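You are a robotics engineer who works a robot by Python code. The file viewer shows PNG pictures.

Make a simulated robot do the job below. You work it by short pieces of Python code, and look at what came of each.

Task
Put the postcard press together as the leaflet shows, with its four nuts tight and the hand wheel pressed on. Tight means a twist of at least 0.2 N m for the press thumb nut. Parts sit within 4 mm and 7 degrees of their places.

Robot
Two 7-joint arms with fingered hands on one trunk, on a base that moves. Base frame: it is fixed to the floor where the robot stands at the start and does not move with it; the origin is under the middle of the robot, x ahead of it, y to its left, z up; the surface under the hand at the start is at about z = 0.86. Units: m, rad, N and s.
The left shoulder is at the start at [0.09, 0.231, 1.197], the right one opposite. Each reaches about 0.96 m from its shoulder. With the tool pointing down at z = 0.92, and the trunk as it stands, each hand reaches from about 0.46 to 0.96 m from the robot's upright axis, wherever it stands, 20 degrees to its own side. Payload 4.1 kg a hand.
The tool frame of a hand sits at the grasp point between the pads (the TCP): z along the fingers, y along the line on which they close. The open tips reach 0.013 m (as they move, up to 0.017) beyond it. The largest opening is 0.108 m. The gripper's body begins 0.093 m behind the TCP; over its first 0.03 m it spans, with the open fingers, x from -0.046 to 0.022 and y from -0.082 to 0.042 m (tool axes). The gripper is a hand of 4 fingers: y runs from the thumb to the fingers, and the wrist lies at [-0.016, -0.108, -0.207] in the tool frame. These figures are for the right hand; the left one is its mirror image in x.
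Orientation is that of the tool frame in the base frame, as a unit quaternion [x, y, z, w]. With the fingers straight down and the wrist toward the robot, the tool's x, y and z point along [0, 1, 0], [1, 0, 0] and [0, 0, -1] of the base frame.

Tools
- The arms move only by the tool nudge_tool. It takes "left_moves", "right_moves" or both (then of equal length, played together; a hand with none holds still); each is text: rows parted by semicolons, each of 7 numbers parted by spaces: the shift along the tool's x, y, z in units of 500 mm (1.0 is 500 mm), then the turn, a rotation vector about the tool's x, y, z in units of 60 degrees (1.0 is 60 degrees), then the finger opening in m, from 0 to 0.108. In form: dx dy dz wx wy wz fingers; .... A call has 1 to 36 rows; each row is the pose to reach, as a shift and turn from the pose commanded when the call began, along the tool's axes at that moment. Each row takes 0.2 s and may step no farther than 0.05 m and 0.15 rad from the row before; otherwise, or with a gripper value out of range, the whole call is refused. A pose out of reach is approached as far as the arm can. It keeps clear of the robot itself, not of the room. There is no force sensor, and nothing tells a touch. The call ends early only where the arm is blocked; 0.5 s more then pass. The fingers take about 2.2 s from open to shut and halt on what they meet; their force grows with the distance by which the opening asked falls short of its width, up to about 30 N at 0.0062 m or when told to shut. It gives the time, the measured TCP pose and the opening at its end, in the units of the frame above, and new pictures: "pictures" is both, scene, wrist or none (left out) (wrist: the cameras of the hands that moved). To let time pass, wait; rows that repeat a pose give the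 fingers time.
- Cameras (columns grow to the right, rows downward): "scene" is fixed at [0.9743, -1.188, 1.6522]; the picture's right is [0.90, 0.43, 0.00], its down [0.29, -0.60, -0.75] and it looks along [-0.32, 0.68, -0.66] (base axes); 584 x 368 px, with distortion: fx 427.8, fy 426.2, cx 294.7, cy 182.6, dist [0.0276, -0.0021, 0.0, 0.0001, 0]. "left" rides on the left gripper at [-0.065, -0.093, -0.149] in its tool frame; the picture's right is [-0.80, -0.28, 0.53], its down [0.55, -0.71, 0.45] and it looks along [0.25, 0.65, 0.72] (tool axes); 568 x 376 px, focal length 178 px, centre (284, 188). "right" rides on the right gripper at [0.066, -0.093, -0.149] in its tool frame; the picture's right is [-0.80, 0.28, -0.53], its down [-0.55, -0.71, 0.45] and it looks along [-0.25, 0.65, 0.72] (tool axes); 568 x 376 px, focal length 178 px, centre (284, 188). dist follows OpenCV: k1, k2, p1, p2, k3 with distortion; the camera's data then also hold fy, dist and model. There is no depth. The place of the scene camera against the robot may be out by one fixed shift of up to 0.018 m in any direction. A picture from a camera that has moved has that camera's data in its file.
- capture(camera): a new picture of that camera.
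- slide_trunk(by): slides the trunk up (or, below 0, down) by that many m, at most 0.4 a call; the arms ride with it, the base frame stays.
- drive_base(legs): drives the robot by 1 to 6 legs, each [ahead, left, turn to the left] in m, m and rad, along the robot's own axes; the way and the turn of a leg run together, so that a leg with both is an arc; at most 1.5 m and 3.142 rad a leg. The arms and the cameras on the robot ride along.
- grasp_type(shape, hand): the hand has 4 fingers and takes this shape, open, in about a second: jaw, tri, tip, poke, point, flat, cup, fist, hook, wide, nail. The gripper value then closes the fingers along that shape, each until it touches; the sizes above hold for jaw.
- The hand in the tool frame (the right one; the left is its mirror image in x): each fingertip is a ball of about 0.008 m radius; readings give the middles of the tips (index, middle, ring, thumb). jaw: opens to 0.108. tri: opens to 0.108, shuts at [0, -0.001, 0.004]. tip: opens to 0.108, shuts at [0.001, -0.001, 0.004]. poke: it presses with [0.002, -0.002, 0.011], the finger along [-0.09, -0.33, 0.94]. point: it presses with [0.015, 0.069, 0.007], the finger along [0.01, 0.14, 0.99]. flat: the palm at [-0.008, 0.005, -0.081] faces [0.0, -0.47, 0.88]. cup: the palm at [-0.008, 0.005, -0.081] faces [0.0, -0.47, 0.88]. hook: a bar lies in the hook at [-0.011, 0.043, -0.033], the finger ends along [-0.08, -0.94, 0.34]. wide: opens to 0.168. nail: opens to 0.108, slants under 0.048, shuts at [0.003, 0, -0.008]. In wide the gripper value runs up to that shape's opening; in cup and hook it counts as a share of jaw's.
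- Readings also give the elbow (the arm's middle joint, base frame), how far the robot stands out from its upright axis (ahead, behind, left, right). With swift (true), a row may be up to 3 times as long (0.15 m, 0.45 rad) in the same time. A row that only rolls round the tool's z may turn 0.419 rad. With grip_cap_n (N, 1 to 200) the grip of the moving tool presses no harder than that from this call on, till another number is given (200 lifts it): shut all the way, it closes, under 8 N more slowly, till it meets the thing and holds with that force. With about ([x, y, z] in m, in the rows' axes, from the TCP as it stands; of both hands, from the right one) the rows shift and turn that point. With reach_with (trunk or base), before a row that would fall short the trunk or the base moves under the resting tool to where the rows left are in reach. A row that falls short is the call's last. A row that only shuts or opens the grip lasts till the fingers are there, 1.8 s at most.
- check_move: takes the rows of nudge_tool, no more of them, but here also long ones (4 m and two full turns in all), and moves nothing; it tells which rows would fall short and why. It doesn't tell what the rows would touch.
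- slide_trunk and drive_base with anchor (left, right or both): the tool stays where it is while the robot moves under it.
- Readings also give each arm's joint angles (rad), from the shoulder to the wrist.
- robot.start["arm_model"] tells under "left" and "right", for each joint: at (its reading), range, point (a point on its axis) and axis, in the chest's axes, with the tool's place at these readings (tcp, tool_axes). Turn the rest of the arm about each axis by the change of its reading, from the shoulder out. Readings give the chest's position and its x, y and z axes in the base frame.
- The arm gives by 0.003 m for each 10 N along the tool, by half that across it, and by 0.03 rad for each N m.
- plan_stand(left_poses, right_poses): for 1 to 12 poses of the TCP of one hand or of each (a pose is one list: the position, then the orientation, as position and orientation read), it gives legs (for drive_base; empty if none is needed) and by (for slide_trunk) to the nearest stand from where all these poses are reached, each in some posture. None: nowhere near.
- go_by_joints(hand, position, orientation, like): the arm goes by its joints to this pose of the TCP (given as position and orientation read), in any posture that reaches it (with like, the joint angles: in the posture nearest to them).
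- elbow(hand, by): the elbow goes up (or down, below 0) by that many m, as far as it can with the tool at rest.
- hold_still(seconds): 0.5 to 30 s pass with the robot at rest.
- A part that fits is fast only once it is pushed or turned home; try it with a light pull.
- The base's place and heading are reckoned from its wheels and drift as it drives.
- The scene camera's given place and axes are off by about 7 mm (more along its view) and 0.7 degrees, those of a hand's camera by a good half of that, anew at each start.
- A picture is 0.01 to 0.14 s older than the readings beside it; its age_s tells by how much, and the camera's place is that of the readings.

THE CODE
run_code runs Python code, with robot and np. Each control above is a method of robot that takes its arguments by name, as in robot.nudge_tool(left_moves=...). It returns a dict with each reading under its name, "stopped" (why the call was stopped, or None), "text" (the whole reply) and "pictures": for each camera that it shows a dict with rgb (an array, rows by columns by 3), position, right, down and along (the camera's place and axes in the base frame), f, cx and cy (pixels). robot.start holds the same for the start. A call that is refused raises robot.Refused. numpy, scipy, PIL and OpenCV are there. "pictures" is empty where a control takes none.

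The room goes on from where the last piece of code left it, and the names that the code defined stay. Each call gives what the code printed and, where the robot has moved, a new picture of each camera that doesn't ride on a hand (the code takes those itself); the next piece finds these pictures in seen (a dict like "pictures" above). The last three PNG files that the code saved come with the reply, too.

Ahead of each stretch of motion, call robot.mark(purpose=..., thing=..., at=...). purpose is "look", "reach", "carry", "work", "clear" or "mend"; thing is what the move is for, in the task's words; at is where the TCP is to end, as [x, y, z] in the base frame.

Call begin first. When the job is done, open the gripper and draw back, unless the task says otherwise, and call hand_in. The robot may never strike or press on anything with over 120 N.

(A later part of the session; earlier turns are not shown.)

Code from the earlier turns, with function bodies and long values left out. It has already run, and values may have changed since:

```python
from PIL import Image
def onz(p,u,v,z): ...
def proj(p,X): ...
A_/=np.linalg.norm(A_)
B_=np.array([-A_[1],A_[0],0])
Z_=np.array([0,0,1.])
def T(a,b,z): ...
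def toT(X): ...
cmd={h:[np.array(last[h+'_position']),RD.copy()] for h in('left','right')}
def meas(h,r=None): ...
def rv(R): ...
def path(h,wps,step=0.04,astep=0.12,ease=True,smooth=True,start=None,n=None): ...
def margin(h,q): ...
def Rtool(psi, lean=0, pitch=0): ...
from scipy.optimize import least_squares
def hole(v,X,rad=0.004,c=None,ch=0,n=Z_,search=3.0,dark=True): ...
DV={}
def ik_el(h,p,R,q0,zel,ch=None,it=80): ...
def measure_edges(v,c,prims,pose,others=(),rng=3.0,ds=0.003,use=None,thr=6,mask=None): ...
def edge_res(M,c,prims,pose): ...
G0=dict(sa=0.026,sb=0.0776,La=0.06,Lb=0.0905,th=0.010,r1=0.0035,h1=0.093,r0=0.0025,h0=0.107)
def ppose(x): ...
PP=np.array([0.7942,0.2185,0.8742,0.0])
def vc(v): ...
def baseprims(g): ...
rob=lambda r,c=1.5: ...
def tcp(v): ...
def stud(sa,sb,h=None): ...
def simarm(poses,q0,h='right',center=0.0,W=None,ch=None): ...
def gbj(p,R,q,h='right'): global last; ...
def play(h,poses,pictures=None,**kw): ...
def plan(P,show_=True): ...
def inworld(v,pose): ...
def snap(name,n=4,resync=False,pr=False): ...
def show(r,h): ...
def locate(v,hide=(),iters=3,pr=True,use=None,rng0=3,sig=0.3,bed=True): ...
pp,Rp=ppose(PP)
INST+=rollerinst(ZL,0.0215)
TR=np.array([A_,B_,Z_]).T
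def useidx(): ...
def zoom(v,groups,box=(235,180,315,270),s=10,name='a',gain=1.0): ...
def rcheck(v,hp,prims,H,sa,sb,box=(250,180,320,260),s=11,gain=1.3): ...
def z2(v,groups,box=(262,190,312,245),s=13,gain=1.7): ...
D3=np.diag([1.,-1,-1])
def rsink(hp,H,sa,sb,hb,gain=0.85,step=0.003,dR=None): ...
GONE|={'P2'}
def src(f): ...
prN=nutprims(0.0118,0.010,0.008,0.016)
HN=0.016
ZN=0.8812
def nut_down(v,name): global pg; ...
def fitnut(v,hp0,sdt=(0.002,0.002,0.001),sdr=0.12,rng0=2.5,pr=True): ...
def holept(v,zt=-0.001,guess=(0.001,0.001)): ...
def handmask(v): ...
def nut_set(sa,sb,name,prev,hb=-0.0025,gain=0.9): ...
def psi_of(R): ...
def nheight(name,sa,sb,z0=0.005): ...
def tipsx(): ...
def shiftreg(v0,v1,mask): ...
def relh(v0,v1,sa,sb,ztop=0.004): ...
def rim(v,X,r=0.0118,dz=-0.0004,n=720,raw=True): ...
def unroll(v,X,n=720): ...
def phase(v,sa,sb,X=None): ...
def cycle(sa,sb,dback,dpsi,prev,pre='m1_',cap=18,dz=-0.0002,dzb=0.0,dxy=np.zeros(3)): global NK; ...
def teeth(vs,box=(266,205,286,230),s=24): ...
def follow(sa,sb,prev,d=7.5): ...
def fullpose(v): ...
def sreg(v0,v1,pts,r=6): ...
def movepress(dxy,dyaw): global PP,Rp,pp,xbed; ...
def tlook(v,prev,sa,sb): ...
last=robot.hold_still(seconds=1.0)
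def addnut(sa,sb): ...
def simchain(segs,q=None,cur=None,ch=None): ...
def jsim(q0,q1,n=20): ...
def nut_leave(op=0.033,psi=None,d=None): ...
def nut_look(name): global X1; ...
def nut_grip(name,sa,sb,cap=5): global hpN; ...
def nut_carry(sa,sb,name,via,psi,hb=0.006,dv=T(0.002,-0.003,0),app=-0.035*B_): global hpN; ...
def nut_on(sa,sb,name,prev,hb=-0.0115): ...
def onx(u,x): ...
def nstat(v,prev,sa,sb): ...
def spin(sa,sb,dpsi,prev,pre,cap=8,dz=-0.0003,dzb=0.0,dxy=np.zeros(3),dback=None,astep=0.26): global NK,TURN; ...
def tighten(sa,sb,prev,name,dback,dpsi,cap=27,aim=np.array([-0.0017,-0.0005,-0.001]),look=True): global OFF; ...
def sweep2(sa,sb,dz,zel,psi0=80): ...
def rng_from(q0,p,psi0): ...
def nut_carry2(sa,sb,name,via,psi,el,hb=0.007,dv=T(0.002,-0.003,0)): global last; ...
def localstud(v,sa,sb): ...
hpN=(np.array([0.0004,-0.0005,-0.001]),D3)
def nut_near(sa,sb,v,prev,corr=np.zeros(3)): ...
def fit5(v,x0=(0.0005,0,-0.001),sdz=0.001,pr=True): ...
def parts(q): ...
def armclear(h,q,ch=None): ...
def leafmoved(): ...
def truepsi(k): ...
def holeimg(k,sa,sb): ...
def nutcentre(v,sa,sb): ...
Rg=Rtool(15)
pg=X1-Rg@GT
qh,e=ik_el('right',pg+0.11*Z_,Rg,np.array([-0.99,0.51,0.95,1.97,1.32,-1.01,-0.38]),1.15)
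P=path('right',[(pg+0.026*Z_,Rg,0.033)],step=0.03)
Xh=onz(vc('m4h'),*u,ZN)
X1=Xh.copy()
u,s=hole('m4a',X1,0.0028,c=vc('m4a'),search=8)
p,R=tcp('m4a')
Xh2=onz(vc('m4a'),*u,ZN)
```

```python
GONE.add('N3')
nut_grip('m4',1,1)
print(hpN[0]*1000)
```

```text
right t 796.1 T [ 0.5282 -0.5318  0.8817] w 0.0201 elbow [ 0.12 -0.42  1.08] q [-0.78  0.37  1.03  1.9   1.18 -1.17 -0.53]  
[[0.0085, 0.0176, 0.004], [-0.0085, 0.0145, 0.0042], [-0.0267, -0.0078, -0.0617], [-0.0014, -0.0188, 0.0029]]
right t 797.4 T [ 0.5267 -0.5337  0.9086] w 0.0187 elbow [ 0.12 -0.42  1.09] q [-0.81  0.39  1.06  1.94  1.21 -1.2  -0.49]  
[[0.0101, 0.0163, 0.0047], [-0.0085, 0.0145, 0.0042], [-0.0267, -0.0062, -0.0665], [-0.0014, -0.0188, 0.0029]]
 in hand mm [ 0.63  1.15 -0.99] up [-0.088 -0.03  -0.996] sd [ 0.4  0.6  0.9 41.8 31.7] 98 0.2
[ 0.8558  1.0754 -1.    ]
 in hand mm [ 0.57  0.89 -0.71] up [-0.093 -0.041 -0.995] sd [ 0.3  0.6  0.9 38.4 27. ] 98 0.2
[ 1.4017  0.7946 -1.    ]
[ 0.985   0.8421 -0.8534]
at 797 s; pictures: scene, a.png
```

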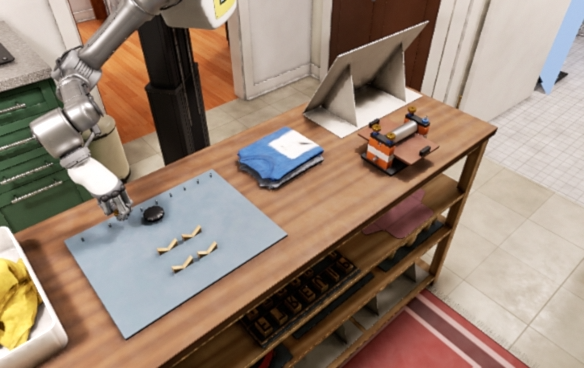

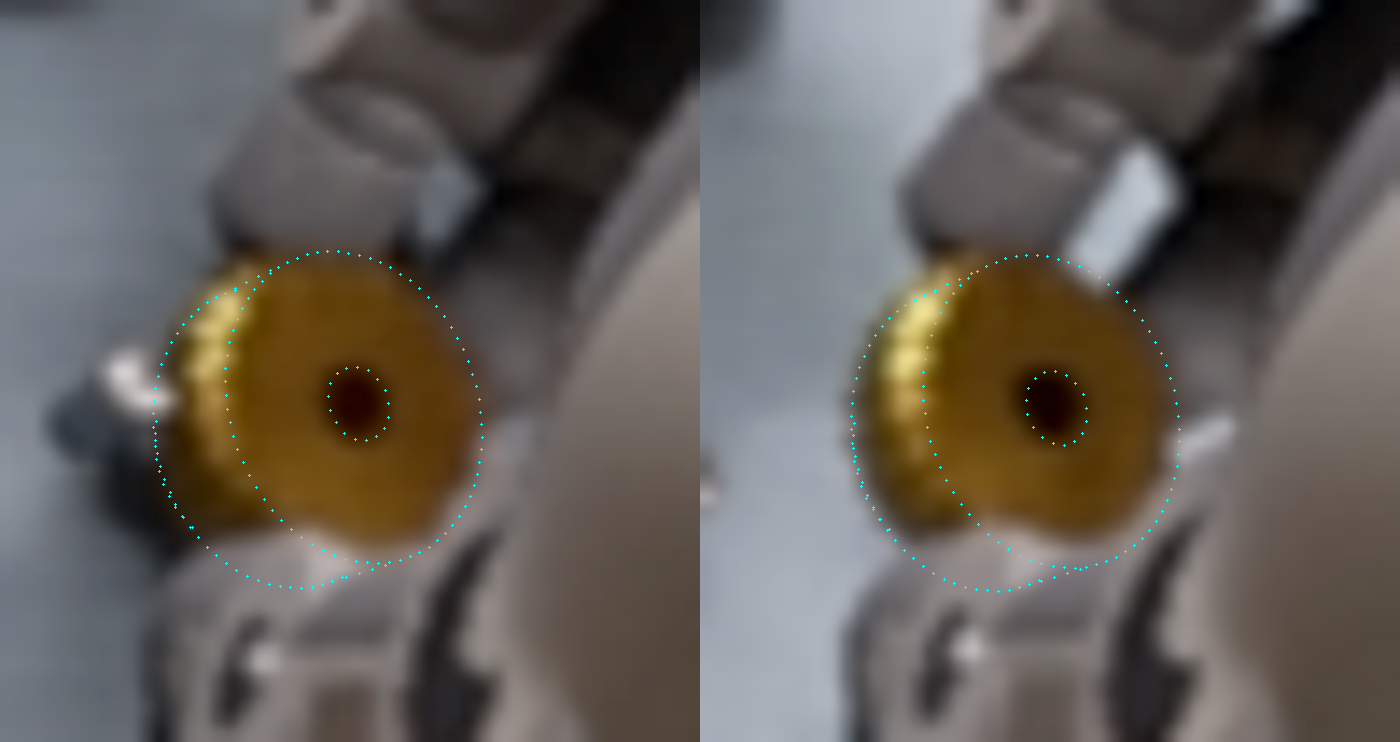

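```python
Image.fromarray(np.hstack([zoom(v,[],gain=1.2,name=None,s=9,box=(258,192,308,245)) for v in ('n4c','n1c','n2c','m4c')])).save('a.png')
print(toT(stud(1,1)))
cb=hpN[0]-HN*hpN[1][:,2]
g0=np.array([0.9,0.7,-1.0,1.3,0.7,-1.6,1.0])
for zel in (1.12,1.16,1.2,1.24,1.28):
  for ps0 in (120,):
    Rt=Rtool(ps0);pt=stud(1,1)+0.004*Z_
    best=None
    for g in (g0,np.array([1.17,0.70,-1.37,1.53,1.5,-1.60,-0.5]),np.array([0.5,0.5,-0.5,1.2,2.0,-1.2,-0.5])):
        q,e=ik_el('right',pt,Rt,g,zel)
        if best is None or e<best[1]-1e-4: best=(q,e)
    q,e=best
    P=[(pt,Rtool(ps)) for ps in range(ps0,-41,-8)]
    Q=simarm(P,q)
    print(zel,round(e,4),q.round(2))
    print('   ',[(ps,round(margin('right',a).min(),2),int(margin('right',a).argmin()+1),round(armclear('right',a),3)) for ps,a in list(zip(range(ps0,-41,-8),Q))[::2]])
```

```text
[0.8173 0.2972 0.9808]
1.12 0.0284 [ 1.07  0.29  0.16  0.69  0.81 -1.68 -1.35]
    [(120, np.float64(0.41), 6, np.float64(0.048)), (104, np.float64(0.4), 6, np.float64(0.007)), (88, np.float64(0.46), 6, np.float64(-0.016)), (72, np.float64(0.52), 2, np.float64(-0.032)), (56, np.float64(0.45), 2, np.float64(-0.05)), (40, np.float64(0.39), 2, np.float64(-0.07)), (24, np.float64(0.34), 2, np.float64(-0.068)), (8, np.float64(0.3), 2, np.float64(-0.069)), (-8, np.float64(0.29), 2, np.float64(-0.067)), (-24, np.float64(0.29), 2, np.float64(-0.061)), (-40, np.float64(0.31), 2, np.float64(-0.05))]
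1.16 0.0176 [ 1.07  0.37 -0.1   0.68  1.06 -1.6  -1.3 ]
    [(120, np.float64(0.45), 6, np.float64(0.056)), (104, np.float64(0.49), 6, np.float64(0.035)), (88, np.float64(0.55), 6, np.float64(0.023)), (72, np.float64(0.6), 6, np.float64(0.009)), (56, np.float64(0.62), 6, np.float64(-0.011)), (40, np.float64(0.56), 2, np.float64(-0.034)), (24, np.float64(0.51), 2, np.float64(-0.057)), (8, np.float64(0.46), 2, np.float64(-0.067)), (-8, np.float64(0.42), 2, np.float64(-0.07)), (-24, np.float64(0.39), 6, np.float64(-0.07)), (-40, np.float64(0.32), 6, np.float64(-0.057))]
1.2 0.003 [ 1.12  0.38 -0.1   0.6   1.07 -1.57 -1.34]
    [(120, np.float64(0.45), 6, np.float64(0.056)), (104, np.float64(0.49), 6, np.float64(0.034)), (88, np.float64(0.55), 6, np.float64(0.022)), (72, np.float64(0.6), 6, np.float64(0.009)), (56, np.float64(0.62), 6, np.float64(-0.011)), (40, np.float64(0.56), 2, np.float64(-0.034)), (24, np.float64(0.51), 2, np.float64(-0.057)), (8, np.float64(0.46), 2, np.float64(-0.067)), (-8, np.float64(0.42), 2, np.float64(-0.07)), (-24, np.float64(0.39), 6, np.float64(-0.07)), (-40, np.float64(0.32), 6, np.float64(-0.057))]
1.24 0.0 [ 1.17  0.53 -0.68  0.61  1.63 -1.39 -1.3 ]
    [(120, np.float64(0.58), 4, np.float64(0.094)), (104, np.float64(0.8), 6, np.float64(0.107)), (88, np.float64(0.94), 6, np.float64(0.107)), (72, np.float64(1.0), 6, np.float64(0.094)), (56, np.float64(0.95), 6, np.float64(0.073)), (40, np.float64(0.83), 6, np.float64(0.048)), (24, np.float64(0.68), 6, np.float64(0.023)), (8, np.float64(0.52), 6, np.float64(0.001)), (-8, np.float64(0.38), 6, np.float64(-0.02)), (-24, np.float64(0.26), 6, np.float64(-0.04)), (-40, np.float64(0.19), 6, np.float64(-0.048))]
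1.28 0.0 [ 1.31  0.58 -1.23  0.54  2.15 -1.25 -1.38]
    [(120, np.float64(0.51), 4, np.float64(0.122)), (104, np.float64(0.72), 5, np.float64(0.148)), (88, np.float64(0.83), 5, np.float64(0.122)), (72, np.float64(0.55), 3, np.float64(0.1)), (56, np.float64(0.49), 3, np.float64(0.085)), (40, np.float64(0.61), 3, np.float64(0.078)), (24, np.float64(0.65), 3, np.float64(0.08)), (8, np.float64(0.67), 3, np.float64(0.07)), (-8, np.float64(0.7), 3, np.float64(0.066)), (-24, np.float64(0.66), 6, np.float64(0.068)), (-40, np.float64(0.53), 6, np.float64(0.07))]
at 797 s; pictures: a.png
```

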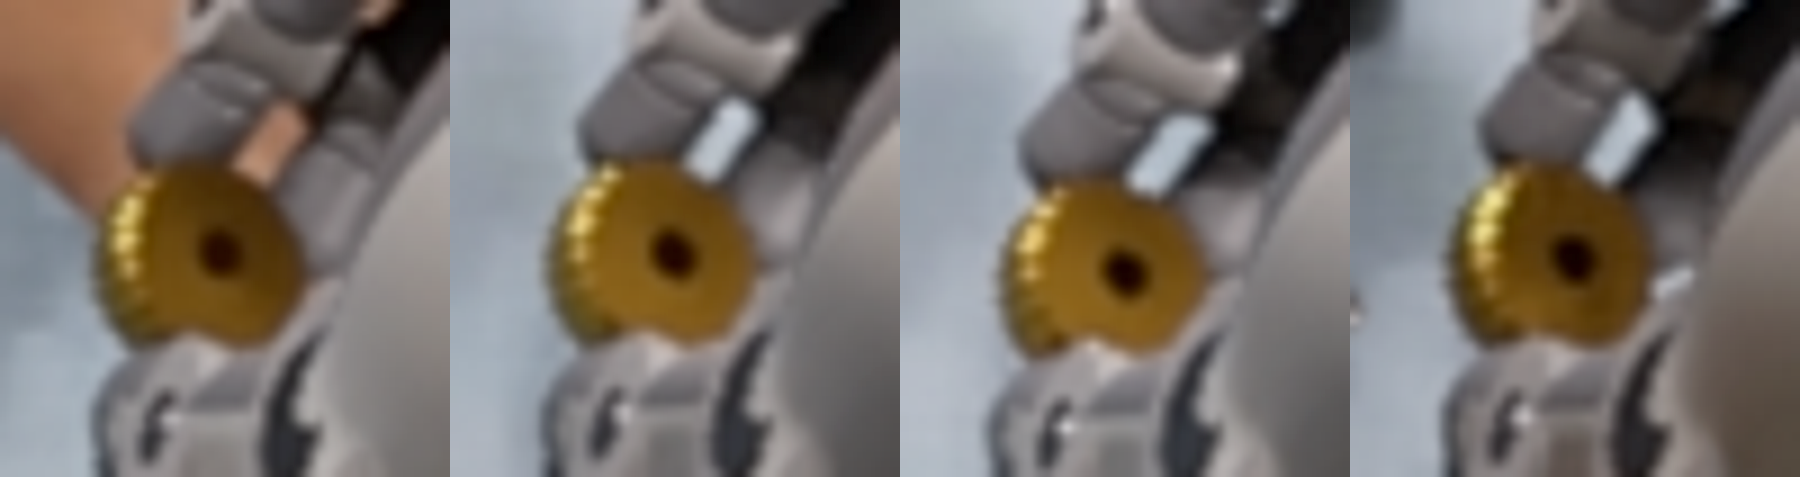

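```python
Rt=Rtool(120);pt=stud(1,1)+0.008*Z_-Rt@cb
p0,R0_=cmd['right']
for via in ([(p0+0.03*Z_+0.01*A_,Rtool(15)),(T(0.72,-0.28,0.96),Rtool(30)),(T(0.79,-0.05,1.03),Rtool(85)),(T(0.81,0.19,1.035),Rtool(115))],
            [(p0+0.03*Z_+0.01*A_,Rtool(15)),(T(0.70,-0.28,0.97),Rtool(45)),(T(0.78,-0.05,1.04),Rtool(100)),(T(0.81,0.19,1.035),Rtool(120))],
            [(p0+0.03*Z_+0.01*A_,Rtool(15)),(T(0.66,-0.28,0.98),Rtool(30)),(T(0.74,-0.05,1.05),Rtool(70)),(T(0.80,0.19,1.04),Rtool(110))]):
    P=path('right',via+[(pt+0.018*Z_-0.03*B_,Rt),(pt+0.007*Z_,Rt),(pt,Rt)],step=0.04);Q=plan(P);print(np.abs(np.diff(Q,axis=0)).max().round(2))
```

```text
rows 28 err 0.0 end q [ 1.14  0.48 -0.38  0.65  1.35 -1.51 -1.27] min margin [0.35 0.82 1.5  0.4  1.47 0.38 1.73] j6 -1.62 -1.21 j2max 0.94 elbow end [0.6  0.02 1.23] min elbow z 1.051 leaf 0.082
0.22
rows 27 err 0.0 end q [ 1.14  0.48 -0.4   0.65  1.37 -1.51 -1.27] min margin [0.35 0.82 1.5  0.41 1.3  0.36 1.74] j6 -1.65 -1.21 j2max 1.01 elbow end [0.6  0.02 1.23] min elbow z 1.077 leaf 0.084
0.19
rows 25 err 0.0 end q [ 1.14  0.48 -0.4   0.65  1.37 -1.51 -1.26] min margin [0.35 0.82 1.5  0.24 1.48 0.43 1.74] j6 -1.58 -1.21 j2max 0.91 elbow end [0.6  0.02 1.23] min elbow z 1.055 leaf 0.084
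0.28
at 797 s; pictures: none, as the robot has not moved
```

```python
robot.mark(purpose='carry',thing='press thumb nut',at=(stud(1,1)+0.005*Z_).tolist())
via=[(p0+0.03*Z_+0.01*A_,Rtool(15)),(T(0.70,-0.28,0.97),Rtool(45)),(T(0.78,-0.05,1.04),Rtool(100)),(T(0.81,0.19,1.035),Rtool(120))]
Rt=Rtool(120);cb=hpN[0]-HN*hpN[1][:,2];pt=stud(1,1)+0.009*Z_-Rt@cb
cmd['right'][0]=0.5*(cmd['right'][0]+tcp('m4c')[0])
P=path('right',via+[(pt+0.018*Z_-0.03*B_,Rt),(pt+0.007*Z_,Rt),(pt,Rt)],step=0.04);Q=plan(P);play('right',P)
ez=last['right_elbow'][2];print(ez)
if ez<1.27:
    last=robot.elbow(hand='right',by=float(round(1.285-ez,3)));show(last,'right');print(last['text'][:400])
snap('m4d');print(last['right_fingertips'])
DV['m4d']=T(0.002,-0.003,0);locate('m4d',use=useidx());print(fullpose('m4d'))
print(holept('m4d',zt=hpN[0][2]))
rcheck('m4d',hpN,prN,HN,1,1,box=(220,170,330,280),s=8,gain=1.4)
```

```text
rows 27 err 0.0 end q [ 1.14  0.48 -0.4   0.66  1.37 -1.51 -1.26] min margin [0.35 0.82 1.5  0.41 1.3  0.36 1.74] j6 -1.65 -1.21 j2max 1.01 elbow end [0.6  0.02 1.23] min elbow z 1.077 leaf 0.084
right t 804.0 T [0.8171 0.2953 1.0071] w 0.0198 elbow [0.61 0.   1.21] q [ 1.08  0.51 -0.38  0.82  1.35 -1.53 -1.18]  
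1.2101
right t 805.4 T [0.8183 0.2944 1.0057] w 0.0199 elbow [ 0.63 -0.02  1.28] q [ 1.28  0.7  -1.16  0.79  2.06 -1.22 -1.24]  
clock: 805.4
left_position: [0.569, 0.4969, 1.1461]
left_orientation: [0.463, 0.836, 0.13, 0.264]
left_width: 0.1081
left_shape: jaw
left_fingertips: [[-0.0093, 0.0612, 0.004], [0.0103, 0.0618, 0.0034], [0.0276, 0.0625, -0.0009], [0.0069, -0.0607, 0.0019]]
left_joint angles: [1.435, 1.604, -1.606, 2.183, -2.843, 0.855, -1.089]
left_elbow: [0.113, 0.6, 1.4302]
right_position: [0.8676, -0.0593, 1.00
[[0.0101, 0.0163, 0.0047], [-0.0086, 0.0144, 0.0031], [-0.0264, -0.0049, -0.0693], [-0.0014, -0.0188, 0.0029]]
m4d shift [ 1.86 -2.72  0.53] sd [0.21 0.19 0.25] n 268 121 med 0.21 0.42
(array([-0.01, -0.01, -0.16]), np.float64(-0.65))
(array([ 0.0024,  0.0012, -0.0009]), array([281.7019, 219.5435]), np.float64(1.0526514023602809))
 bottom-tip mm [-1.09 -1.86  9.99] up [-0.001  0.001  1.   ]
at 805 s; pictures: scene, a.png
```

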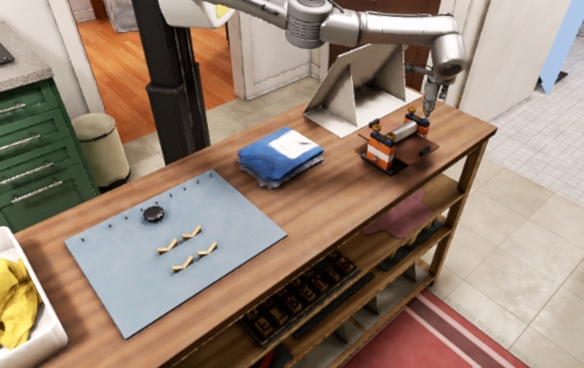

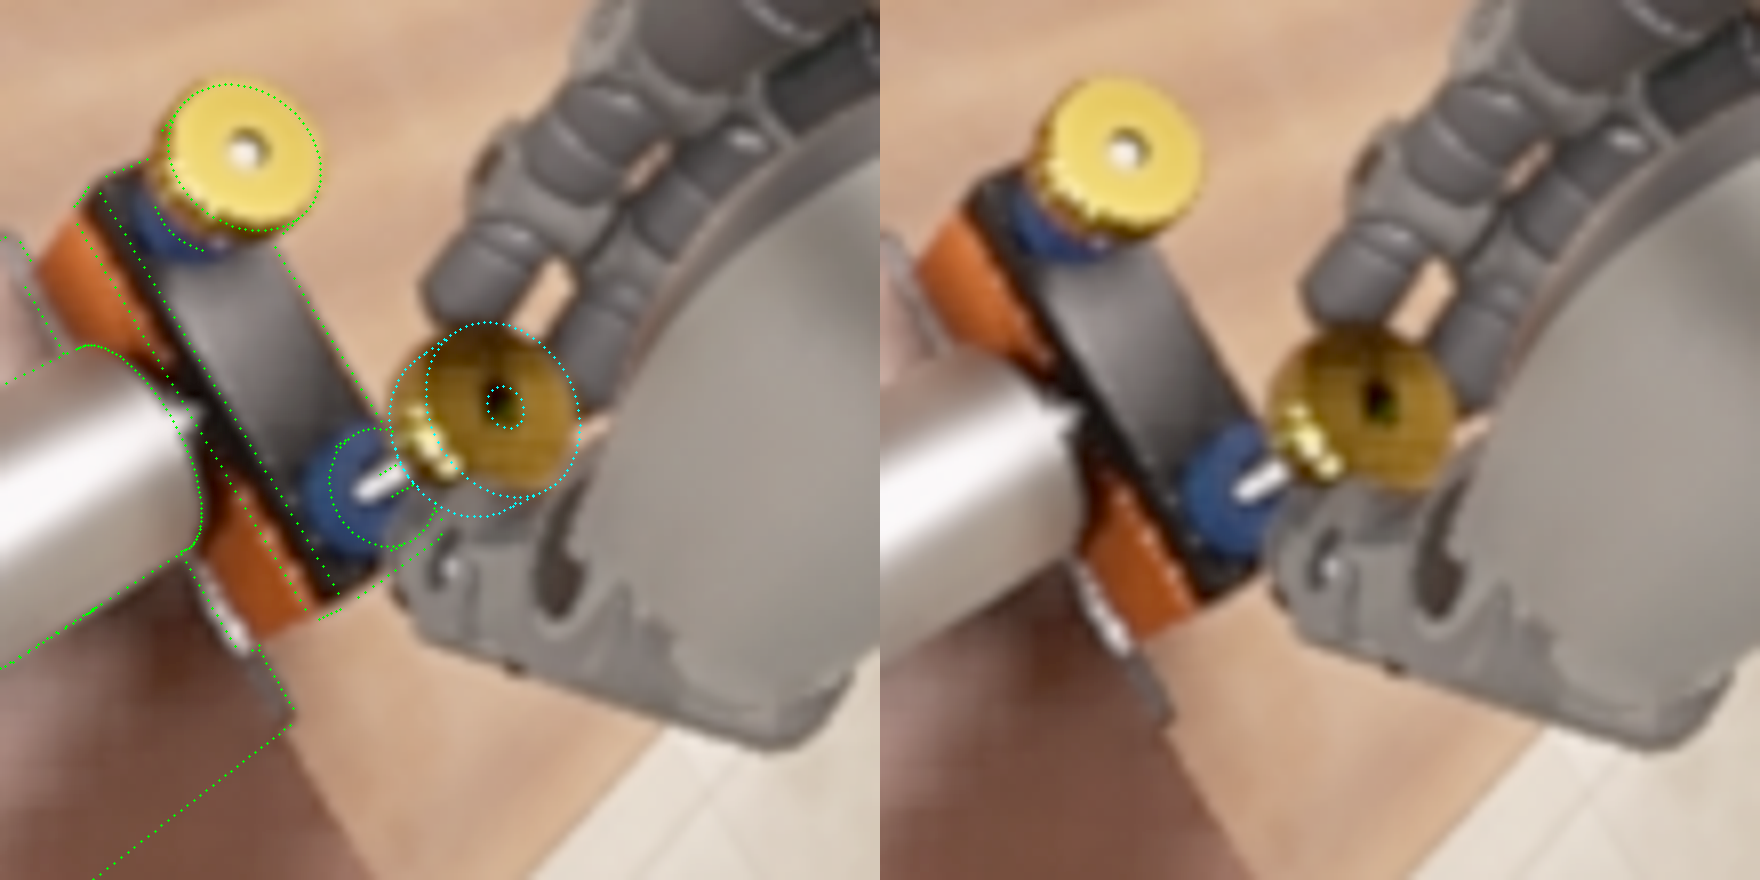

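```python
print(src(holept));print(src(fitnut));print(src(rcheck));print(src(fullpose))
hp=fitnut('m4d',hpN);print(hp[0]*1000)
c=vc('m4d');s_=stud(1,1)
im=zoom('m4d',[([('cyl',[0,0,-0.007],2,0.0025,0.007,(1,))] if False else baseprims(G0)+INST,ppose(PP),(0,255,0)),(prN,inworld('m4d',hp),(0,255,255))],gain=1.3,name=None,s=16,box=(250,200,300,250))
im2=zoom('m4d',[],gain=1.3,name=None,s=16,box=(250,200,300,250))
from PIL import ImageDraw
I=Image.fromarray(np.hstack([im,im2]));d=ImageDraw.Draw(I)
for z in (0,-0.004,-0.008,-0.012,-0.014):
    u=proj(c,s_+z*Z_);x=(u[0]-250+0.5)*16+800;y=(u[1]-200+0.5)*16;d.ellipse([x-2,y-2,x+2,y+2],fill=(255,0,0))
I.save('a.png')
```

```text
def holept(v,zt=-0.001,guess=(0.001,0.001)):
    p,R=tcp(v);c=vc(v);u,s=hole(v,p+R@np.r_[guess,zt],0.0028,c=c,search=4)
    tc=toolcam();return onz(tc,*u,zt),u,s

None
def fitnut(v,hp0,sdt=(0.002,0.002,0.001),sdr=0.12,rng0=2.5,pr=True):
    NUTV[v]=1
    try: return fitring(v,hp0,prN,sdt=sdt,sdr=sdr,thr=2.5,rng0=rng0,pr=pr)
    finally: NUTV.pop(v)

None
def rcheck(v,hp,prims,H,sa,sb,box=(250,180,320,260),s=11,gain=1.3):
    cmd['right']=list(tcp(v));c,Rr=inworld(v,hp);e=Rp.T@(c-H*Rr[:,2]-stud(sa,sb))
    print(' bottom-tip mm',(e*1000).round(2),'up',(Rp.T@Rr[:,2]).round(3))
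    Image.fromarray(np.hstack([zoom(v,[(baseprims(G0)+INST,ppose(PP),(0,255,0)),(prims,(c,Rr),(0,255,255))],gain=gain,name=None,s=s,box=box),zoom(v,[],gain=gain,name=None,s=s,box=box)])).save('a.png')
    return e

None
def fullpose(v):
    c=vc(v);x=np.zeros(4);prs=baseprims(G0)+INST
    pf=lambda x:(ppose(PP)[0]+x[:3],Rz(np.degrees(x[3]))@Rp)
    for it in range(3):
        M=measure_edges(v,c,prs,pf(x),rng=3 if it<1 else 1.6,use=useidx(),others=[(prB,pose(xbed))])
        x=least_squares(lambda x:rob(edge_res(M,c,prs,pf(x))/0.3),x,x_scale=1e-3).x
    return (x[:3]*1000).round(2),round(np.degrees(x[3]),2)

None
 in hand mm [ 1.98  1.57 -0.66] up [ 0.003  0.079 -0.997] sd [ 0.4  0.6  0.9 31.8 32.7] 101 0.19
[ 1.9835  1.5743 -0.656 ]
at 805 s; pictures: a.png
```

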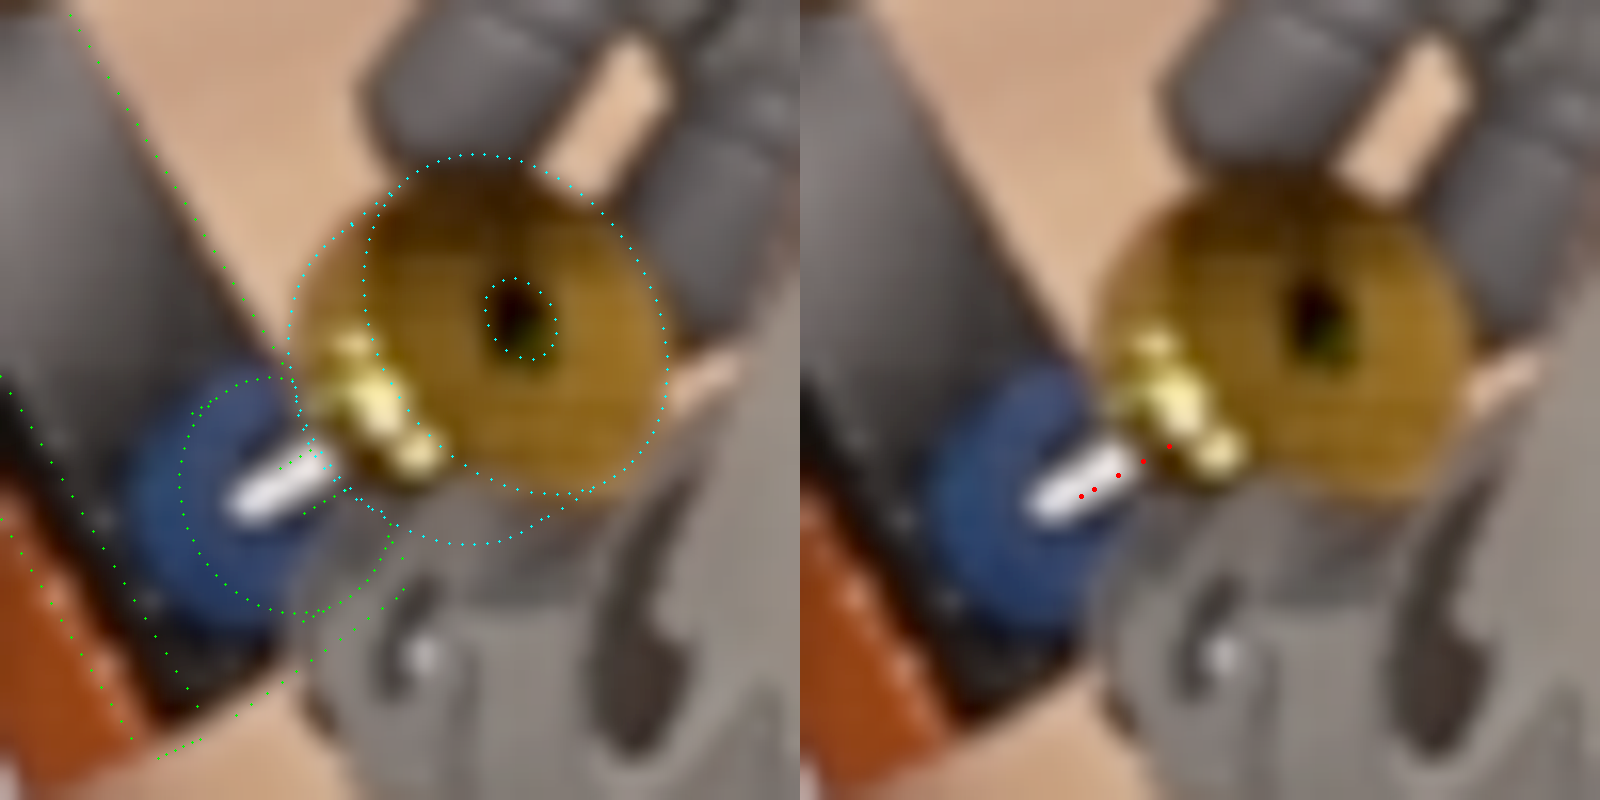

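```python
print(PP);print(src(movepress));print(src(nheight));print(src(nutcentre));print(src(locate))
for v in ('m3a','m3b','m3_1','m3_5','m3_9','m3T1o','m3T5o','m3T6o','m4d'):
    print(v,round(psi_of(tcp(v)[1])),fullpose(v),(toT(DV[v])*1000).round(1))
```

```text
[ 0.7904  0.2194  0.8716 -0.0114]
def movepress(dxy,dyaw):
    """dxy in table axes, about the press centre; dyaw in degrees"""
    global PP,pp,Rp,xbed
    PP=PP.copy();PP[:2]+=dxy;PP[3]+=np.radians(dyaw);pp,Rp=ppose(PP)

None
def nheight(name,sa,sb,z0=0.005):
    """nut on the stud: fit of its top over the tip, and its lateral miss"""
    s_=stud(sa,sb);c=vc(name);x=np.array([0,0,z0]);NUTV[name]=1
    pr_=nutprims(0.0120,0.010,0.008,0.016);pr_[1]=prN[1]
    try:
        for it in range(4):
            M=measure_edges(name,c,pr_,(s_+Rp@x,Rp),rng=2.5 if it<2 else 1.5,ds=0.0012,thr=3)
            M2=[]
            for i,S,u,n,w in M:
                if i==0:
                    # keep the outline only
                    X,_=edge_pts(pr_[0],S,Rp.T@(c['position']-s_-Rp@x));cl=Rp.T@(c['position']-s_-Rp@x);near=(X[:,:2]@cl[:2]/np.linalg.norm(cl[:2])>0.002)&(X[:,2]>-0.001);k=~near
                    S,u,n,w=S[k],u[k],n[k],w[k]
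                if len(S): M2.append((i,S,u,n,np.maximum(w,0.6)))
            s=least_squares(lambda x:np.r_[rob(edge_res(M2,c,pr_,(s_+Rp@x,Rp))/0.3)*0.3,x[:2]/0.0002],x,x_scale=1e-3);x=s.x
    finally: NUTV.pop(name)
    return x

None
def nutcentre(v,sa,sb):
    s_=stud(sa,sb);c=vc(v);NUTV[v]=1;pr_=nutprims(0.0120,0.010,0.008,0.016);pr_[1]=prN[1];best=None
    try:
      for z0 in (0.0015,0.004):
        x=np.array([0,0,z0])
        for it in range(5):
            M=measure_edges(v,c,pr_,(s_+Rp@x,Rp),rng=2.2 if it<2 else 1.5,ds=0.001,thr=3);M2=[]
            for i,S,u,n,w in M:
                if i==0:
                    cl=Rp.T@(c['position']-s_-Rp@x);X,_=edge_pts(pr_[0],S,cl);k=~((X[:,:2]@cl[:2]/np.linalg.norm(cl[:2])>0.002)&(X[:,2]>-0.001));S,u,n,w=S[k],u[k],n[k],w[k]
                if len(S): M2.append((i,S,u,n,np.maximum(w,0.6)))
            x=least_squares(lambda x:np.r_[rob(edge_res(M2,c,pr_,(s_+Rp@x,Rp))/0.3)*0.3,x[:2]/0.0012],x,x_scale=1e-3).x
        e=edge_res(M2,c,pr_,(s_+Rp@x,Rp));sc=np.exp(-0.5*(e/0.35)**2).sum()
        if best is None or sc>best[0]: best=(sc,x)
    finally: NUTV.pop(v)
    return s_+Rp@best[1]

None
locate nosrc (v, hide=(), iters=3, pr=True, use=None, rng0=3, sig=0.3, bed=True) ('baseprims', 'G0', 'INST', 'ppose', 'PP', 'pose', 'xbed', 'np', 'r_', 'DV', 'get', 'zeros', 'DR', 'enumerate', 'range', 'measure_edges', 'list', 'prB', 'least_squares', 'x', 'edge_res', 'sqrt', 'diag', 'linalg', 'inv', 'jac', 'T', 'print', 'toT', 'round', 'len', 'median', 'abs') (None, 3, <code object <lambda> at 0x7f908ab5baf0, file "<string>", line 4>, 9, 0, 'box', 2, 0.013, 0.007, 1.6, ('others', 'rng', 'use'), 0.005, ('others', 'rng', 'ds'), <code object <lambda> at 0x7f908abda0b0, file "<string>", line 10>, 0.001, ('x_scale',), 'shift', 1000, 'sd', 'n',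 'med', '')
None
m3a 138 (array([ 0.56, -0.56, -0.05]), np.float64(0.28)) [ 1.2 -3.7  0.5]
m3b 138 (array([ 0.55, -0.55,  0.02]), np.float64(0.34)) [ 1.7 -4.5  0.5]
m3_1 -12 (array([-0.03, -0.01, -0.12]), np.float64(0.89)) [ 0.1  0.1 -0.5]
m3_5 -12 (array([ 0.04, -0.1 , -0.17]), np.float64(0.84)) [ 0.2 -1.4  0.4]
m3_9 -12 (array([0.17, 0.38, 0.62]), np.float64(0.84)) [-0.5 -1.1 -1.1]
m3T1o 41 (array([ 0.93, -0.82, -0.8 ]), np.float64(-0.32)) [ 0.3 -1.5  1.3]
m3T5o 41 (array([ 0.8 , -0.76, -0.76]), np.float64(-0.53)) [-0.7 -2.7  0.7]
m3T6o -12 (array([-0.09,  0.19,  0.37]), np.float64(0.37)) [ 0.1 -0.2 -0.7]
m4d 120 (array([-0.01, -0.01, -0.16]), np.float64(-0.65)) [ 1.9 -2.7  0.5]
at 805 s; pictures: none, as the robot has not moved
```

```python
print(Rp.T@(nutcentre('m4d',-1,1)-stud(-1,1))*1000)
for i,pr in enumerate(baseprims(G0)+INST): print(i,pr[0],[np.round(np.array(x,float)*1000,1).tolist() if not isinstance(x,tuple) else x for x in pr[1:]])
print(useidx())
```

```text
[-0.9327  0.3445  2.8189]
Traceback (most recent call last):
  File "code337", line 2, in <module>
    for i,pr in enumerate(baseprims(G0)+INST): print(i,pr[0],[np.round(np.array(x,float)*1000,1).tolist() if not isinstance(x,tuple) else x for x in pr[1:]])
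                                                                       ~~~~~~~~^^^^^^^^^
ValueError: could not convert string to float: 'top'
at 805 s; pictures: none, as the robot has not moved
```

```python
def f_(x):
    try: return np.round(np.array(x,float)*1000,1).tolist()
    except: return x
for i,pr in enumerate(baseprims(G0)+INST): print(i,pr[0],[f_(x) for x in pr[1:]])
print(useidx())
```

```text
0 box [[0.0, 0.0, -5.1], [58.8, 91.0, 5.1], 'top']
1 cyl [[-26.0, -78.1, 46.5], 2000.0, 3.6, 46.5, [-1000.0]]
2 cyl [[-26.0, -78.1, 101.1], 2000.0, 1.9, 8.1, [1000.0]]
3 cyl [[-26.0, 78.1, 46.5], 2000.0, 3.6, 46.5, [-1000.0]]
4 cyl [[-26.0, 78.1, 101.1], 2000.0, 1.9, 8.1, [1000.0]]
5 cyl [[26.0, -78.1, 46.5], 2000.0, 3.6, 46.5, [-1000.0]]
6 cyl [[26.0, -78.1, 101.1], 2000.0, 1.9, 8.1, [1000.0]]
7 cyl [[26.0, 78.1, 46.5], 2000.0, 3.6, 46.5, [-1000.0]]
8 cyl [[26.0, 78.1, 101.1], 2000.0, 1.9, 8.1, [1000.0]]
9 box [[0.0, 78.1, 13.2], [38.0, 11.0, 13.2], 'top']
10 box [[0.0, -78.1, 13.2], [38.0, 11.0, 13.2], 'top']
11 cyl [[0.0, 0.0, 21.0], 1000.0, 18.0, 58.0, [-1000.0, 1000.0]]
12 cyl [[0.0, 0.0, 21.0], 1000.0, 6.5, 66.0, []]
13 cyl [[0.0, 76.8, 21.0], 1000.0, 4.0, 10.8, []]
14 cyl [[0.0, -87.8, 21.0], 1000.0, 4.0, 21.8, []]
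15 box [[0.0, 78.1, 36.8], [38.4, 11.5, 10.5], 'top']
16 box [[0.0, -78.1, 36.8], [38.4, 11.5, 10.5], 'top']
17 box [[0.0, 78.1, 61.7], [38.0, 11.0, 14.0], 'top']
18 box [[0.0, -78.1, 61.7], [38.0, 11.0, 14.0], 'top']
19 cyl [[0.0, 0.0, 70.4], 1000.0, 18.0, 58.0, [-1000.0, 1000.0]]
20 cyl [[0.0, 0.0, 70.4], 1000.0, 6.5, 66.0, []]
21 cyl [[0.0, 76.8, 70.4], 1000.0, 4.0, 10.8, []]
22 cyl [[0.0, -76.8, 70.4], 1000.0, 4.0, 10.8, []]
23 box [[0.0, 78.1, 81.7], [38.0, 11.0, 6.0]]
24 box [[0.0, -78.1, 81.7], [38.0, 11.0, 6.0]]
25 cyl [[-26.0, -78.1, 92.2], 2000.0, 9.0, 4.0, [1000.0]]
26 cyl [[26.0, 78.1, 92.2], 2000.0, 9.0, 4.0, [1000.0]]
27 cyl [[26.0, -78.1, 92.2], 2000.0, 9.0, 4.0, [1000.0]]
28 cyl [[-26.0, 78.1, 92.2], 2000.0, 9.0, 4.0, [1000.0]]
29 cyl [[-26.0, -78.1, 106.4], 2000.0, 12.0, 5.0, [1000.0]]
30 cyl [[26.0, -78.1, 106.4], 2000.0, 12.0, 5.0, [1000.0]]
31 cyl [[-26.0, 78.1, 106.4], 2000.0, 12.0, 5.0, [1000.0]]
[0, 1, 2, 3, 4, 5, 6, 7, 8, 9, 10, 17, 18, 19, 23, 24]
at 805 s; pictures: none, as the robot has not moved
```

```python
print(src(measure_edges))
def localfit(v,idx_prims,use):
    c=vc(v);x=np.zeros(2);pf=lambda x:(pp+Rp@np.r_[x,0],Rp)
    for it in range(4):
        M=measure_edges(v,c,idx_prims,pf(x),rng=2.2 if it<2 else 1.4,use=use,ds=0.001,thr=3)
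        s=least_squares(lambda x:rob(edge_res(M,c,idx_prims,pf(x))/0.3),x,x_scale=1e-3);x=s.x
    e=edge_res(M,c,idx_prims,pf(x));return (x*1000).round(2),len(e),np.median(np.abs(e)).round(2)
prs=list(baseprims(G0)+INST)
prs[26]=('cyl',[0.026,0.0781,0.0922],2,0.009,0.004,(1,-1));prs[31]=('cyl',[-0.026,0.0781,0.1064],2,0.012,0.005,(1,-1))
for use in ([26],[31],[23],[17],[19],[8]):
    try: print(use,localfit('m4d',prs,use))
    except Exception as e: print(use,e)
```

```text
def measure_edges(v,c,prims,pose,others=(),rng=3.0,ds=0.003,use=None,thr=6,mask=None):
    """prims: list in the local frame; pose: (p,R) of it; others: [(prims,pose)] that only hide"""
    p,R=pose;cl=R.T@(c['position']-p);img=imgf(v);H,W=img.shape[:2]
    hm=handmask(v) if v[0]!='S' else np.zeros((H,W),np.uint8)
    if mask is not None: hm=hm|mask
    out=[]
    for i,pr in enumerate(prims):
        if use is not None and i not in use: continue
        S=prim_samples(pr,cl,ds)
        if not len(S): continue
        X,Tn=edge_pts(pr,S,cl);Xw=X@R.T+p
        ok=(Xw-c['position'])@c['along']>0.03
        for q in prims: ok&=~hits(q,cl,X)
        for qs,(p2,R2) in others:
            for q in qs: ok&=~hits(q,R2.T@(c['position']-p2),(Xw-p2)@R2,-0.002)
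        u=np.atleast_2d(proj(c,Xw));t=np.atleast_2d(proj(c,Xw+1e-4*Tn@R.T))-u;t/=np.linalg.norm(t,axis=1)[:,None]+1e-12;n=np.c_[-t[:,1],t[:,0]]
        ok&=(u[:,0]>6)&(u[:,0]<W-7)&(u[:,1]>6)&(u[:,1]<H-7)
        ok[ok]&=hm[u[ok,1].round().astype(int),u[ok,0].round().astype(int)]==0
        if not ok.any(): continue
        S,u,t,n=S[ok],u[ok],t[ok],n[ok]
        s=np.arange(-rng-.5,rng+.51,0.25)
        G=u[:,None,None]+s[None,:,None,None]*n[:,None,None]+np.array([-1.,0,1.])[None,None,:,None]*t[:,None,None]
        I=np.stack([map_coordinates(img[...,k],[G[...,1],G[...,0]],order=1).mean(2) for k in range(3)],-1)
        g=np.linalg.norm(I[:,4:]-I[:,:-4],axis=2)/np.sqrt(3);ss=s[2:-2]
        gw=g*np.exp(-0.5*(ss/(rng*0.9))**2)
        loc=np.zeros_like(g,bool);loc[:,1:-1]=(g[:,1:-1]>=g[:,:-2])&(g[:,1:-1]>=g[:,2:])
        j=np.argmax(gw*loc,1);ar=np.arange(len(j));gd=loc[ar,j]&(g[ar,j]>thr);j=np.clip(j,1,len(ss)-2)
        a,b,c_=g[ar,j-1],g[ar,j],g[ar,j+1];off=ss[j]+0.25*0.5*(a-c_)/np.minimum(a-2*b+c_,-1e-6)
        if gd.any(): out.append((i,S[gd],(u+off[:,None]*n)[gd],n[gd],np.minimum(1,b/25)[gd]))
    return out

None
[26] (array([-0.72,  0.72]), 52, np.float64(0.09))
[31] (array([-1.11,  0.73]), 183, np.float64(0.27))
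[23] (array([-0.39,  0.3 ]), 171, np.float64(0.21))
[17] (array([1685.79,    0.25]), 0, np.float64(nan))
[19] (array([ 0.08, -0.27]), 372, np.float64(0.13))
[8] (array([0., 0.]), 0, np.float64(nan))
at 805 s; pictures: none, as the robot has not moved
```

```python
for v in ('n2c','m3a','m3b','m4c','m4d'):
    print(v,end='');hp=fitnut(v,(np.array([0.0015,0.001,-0.001]),D3),sdr=0.01,sdt=(0.002,0.002,0.0004));print('   hole',holept(v)[0]*1000)
hp=fitnut('m4d',(np.array([0.0015,0.001,-0.001]),D3),sdr=0.01,sdt=(0.002,0.002,0.0004))
DV['m4d']=DV['m4d']+T(0.0008,-0.00065,0)
rcheck('m4d',(hp[0],D3),prN,HN,1,1,box=(250,200,300,250),s=16,gain=1.3)
```

```text
n2c in hand mm [ 0.15 -0.85 -0.94] up [-0.001 -0.    -1.   ] sd [0.2 0.3 0.4 9.7 9.6] 85 0.27
   hole [ 0.5908 -0.7517 -1.    ]
m3a in hand mm [ 0.08  0.17 -0.94] up [-0.002  0.002 -1.   ] sd [0.2 0.4 0.4 9.8 9.7] 85 0.32
   hole [ 0.6505 -0.1547 -1.    ]
m3b in hand mm [ 0.04  0.28 -0.93] up [-0.002  0.002 -1.   ] sd [0.2 0.4 0.4 9.8 9.7] 86 0.3
   hole [ 0.3185 -0.4706 -1.    ]
m4c in hand mm [ 0.51  0.67 -0.97] up [-0.003  0.001 -1.   ] sd [0.2 0.3 0.4 9.7 9.6] 94 0.28
   hole [ 1.4017  0.7946 -1.    ]
m4d in hand mm [ 1.95  1.21 -0.92] up [-0.002  0.003 -1.   ] sd [0.2 0.3 0.4 9.7 9.6] 98 0.24
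   hole [ 2.3957  1.0618 -1.    ]
 in hand mm [ 1.95  1.21 -0.92] up [-0.002  0.003 -1.   ] sd [0.2 0.3 0.4 9.7 9.6] 98 0.24
 bottom-tip mm [-1.29 -2.68 10.05] up [-0.001  0.001  1.   ]
at 805 s; pictures: a.png
```

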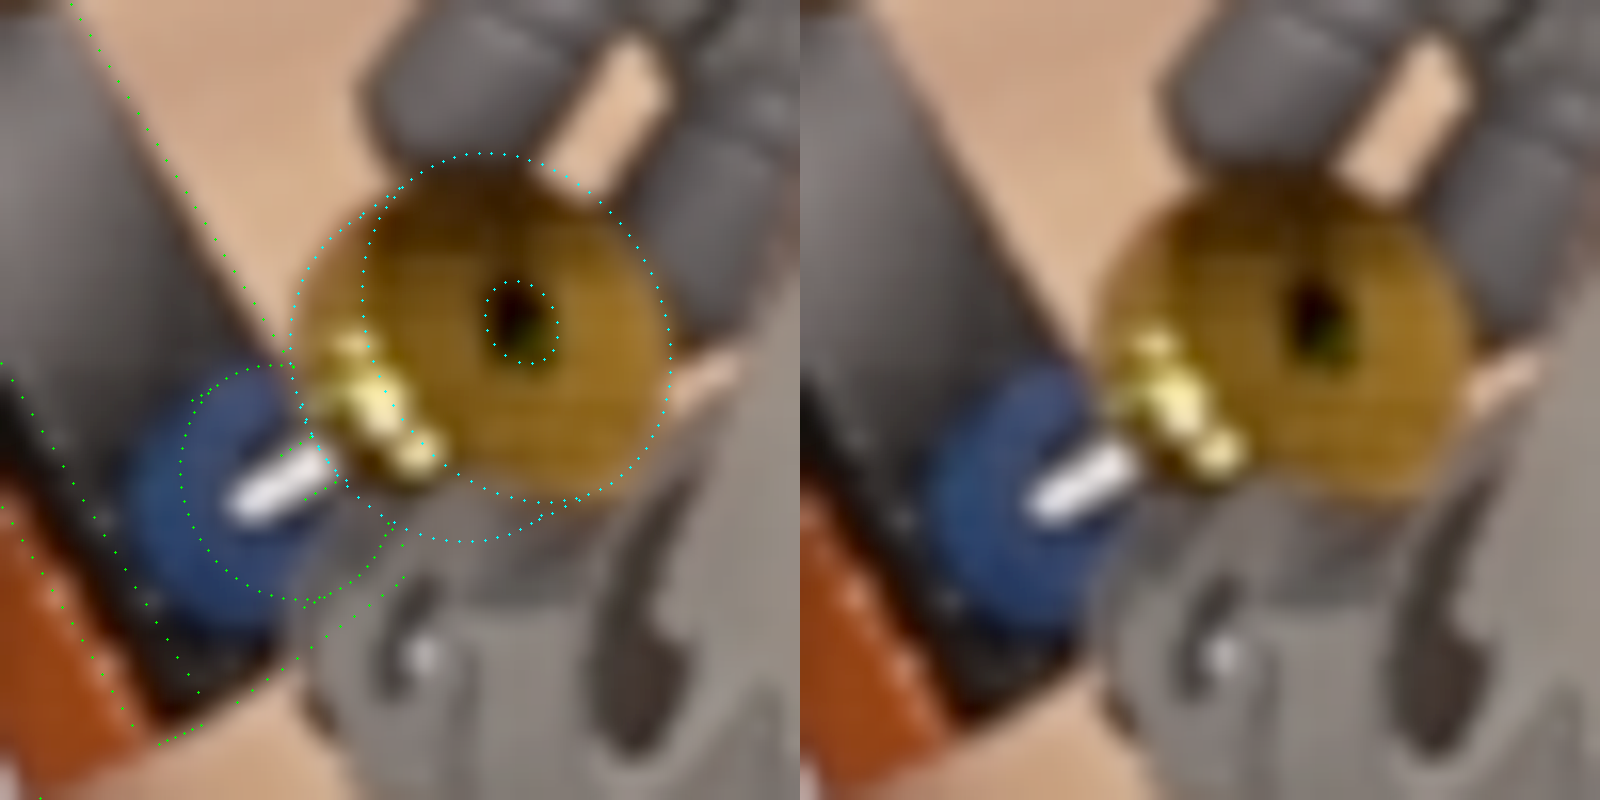

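```python
hpN=(np.array([0.0018,0.0009,-0.0009]),D3)
CORR=T(0.0008,-0.00065,0)
DV['m4d']=DV['m4d']
cmd['right']=list(tcp('m4d'))
rsink(hpN,HN,1,1,0.0012,gain=0.9,step=0.0018)
v='m4e';snap(v,6);DV[v]=DV['m4d']-CORR;locate(v,use=useidx())
for use in ([26],[31],[23]): print(use,localfit(v,prs,use))
DV[v]=DV[v]+CORR;print(holept(v,zt=hpN[0][2]),last['right_fingertips']);fitnut(v,hpN);fitnut(v,hpN,sdr=0.01,sdt=(0.002,0.002,0.0004))
rcheck(v,hpN,prN,HN,1,1,box=(250,195,305,250),s=16,gain=1.3)
```

```text
right t 806.8 T [0.817  0.2977 0.9981] w 0.0199 elbow [ 0.63 -0.01  1.28] q [ 1.27  0.66 -1.14  0.74  2.05 -1.23 -1.26]  
m4e shift [ 1.01 -3.85  0.48] sd [0.19 0.18 0.24] n 266 117 med 0.19 0.51
[26] (array([-0.53,  0.88]), 50, np.float64(0.1))
[31] (array([-1.58,  0.72]), 184, np.float64(0.21))
[23] (array([-0.33,  0.43]), 168, np.float64(0.19))
(array([ 0.0022,  0.001 , -0.0009]), array([281.7829, 219.721 ]), np.float64(1.0176370370118855)) [[0.0101, 0.0163, 0.0047], [-0.0086, 0.0144, 0.0031], [-0.0264, -0.0049, -0.0693], [-0.0014, -0.0188, 0.0029]]
 in hand mm [ 1.83  1.33 -0.72] up [-0.02   0.066 -0.998] sd [ 0.4  0.6  0.9 33.2 32.3] 101 0.2
 in hand mm [ 1.86  1.15 -0.82] up [-0.002  0.002 -1.   ] sd [0.2 0.3 0.4 9.7 9.6] 99 0.22
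 bottom-tip mm [-0.54  0.69  1.55] up [0.002 0.002 1.   ]
at 807 s; pictures: scene, a.png
```

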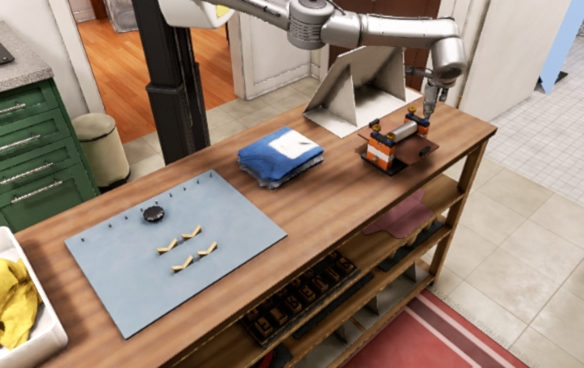

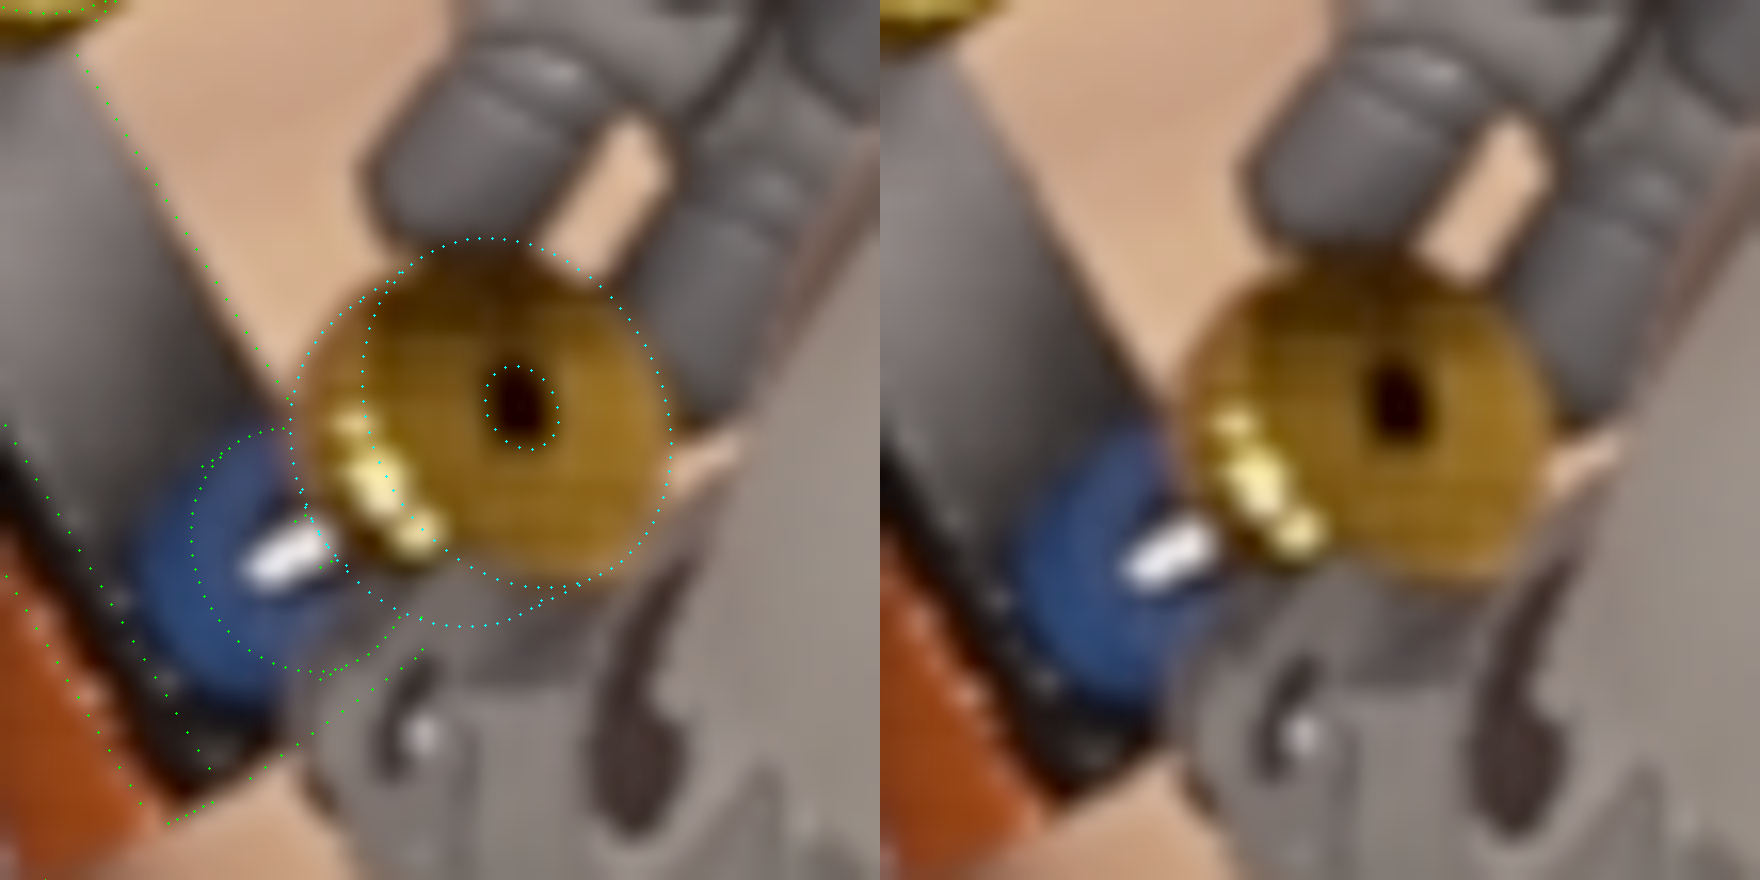

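```python
nut_set(1,1,'m4f','m4e',hb=-0.0035,gain=0.6)
```

```text
right t 808.3 T [0.8195 0.2976 0.9948] w 0.0151 elbow [ 0.63 -0.01  1.28] q [ 1.27  0.65 -1.14  0.72  2.05 -1.23 -1.28]  
m4f shift [ 1.31 -4.14  1.45] sd [0.19 0.18 0.22] n 273 123 med 0.19 0.44
(array([ 0.0032,  0.0008, -0.001 ]), array([280.9881, 219.358 ]), np.float64(0.9955612492828217)) [[0.0095, 0.0143, 0.0052], [-0.0099, 0.0109, 0.0044], [-0.0264, -0.0049, -0.0693], [0.0002, -0.0167, 0.0038]]
cmd-act [ 0.3035 -1.0726 -0.2612]
 bottom-tip mm [-0.52  1.34 -3.24] up [0.001 0.002 1.   ]
at 808 s; pictures: scene, a.png
```

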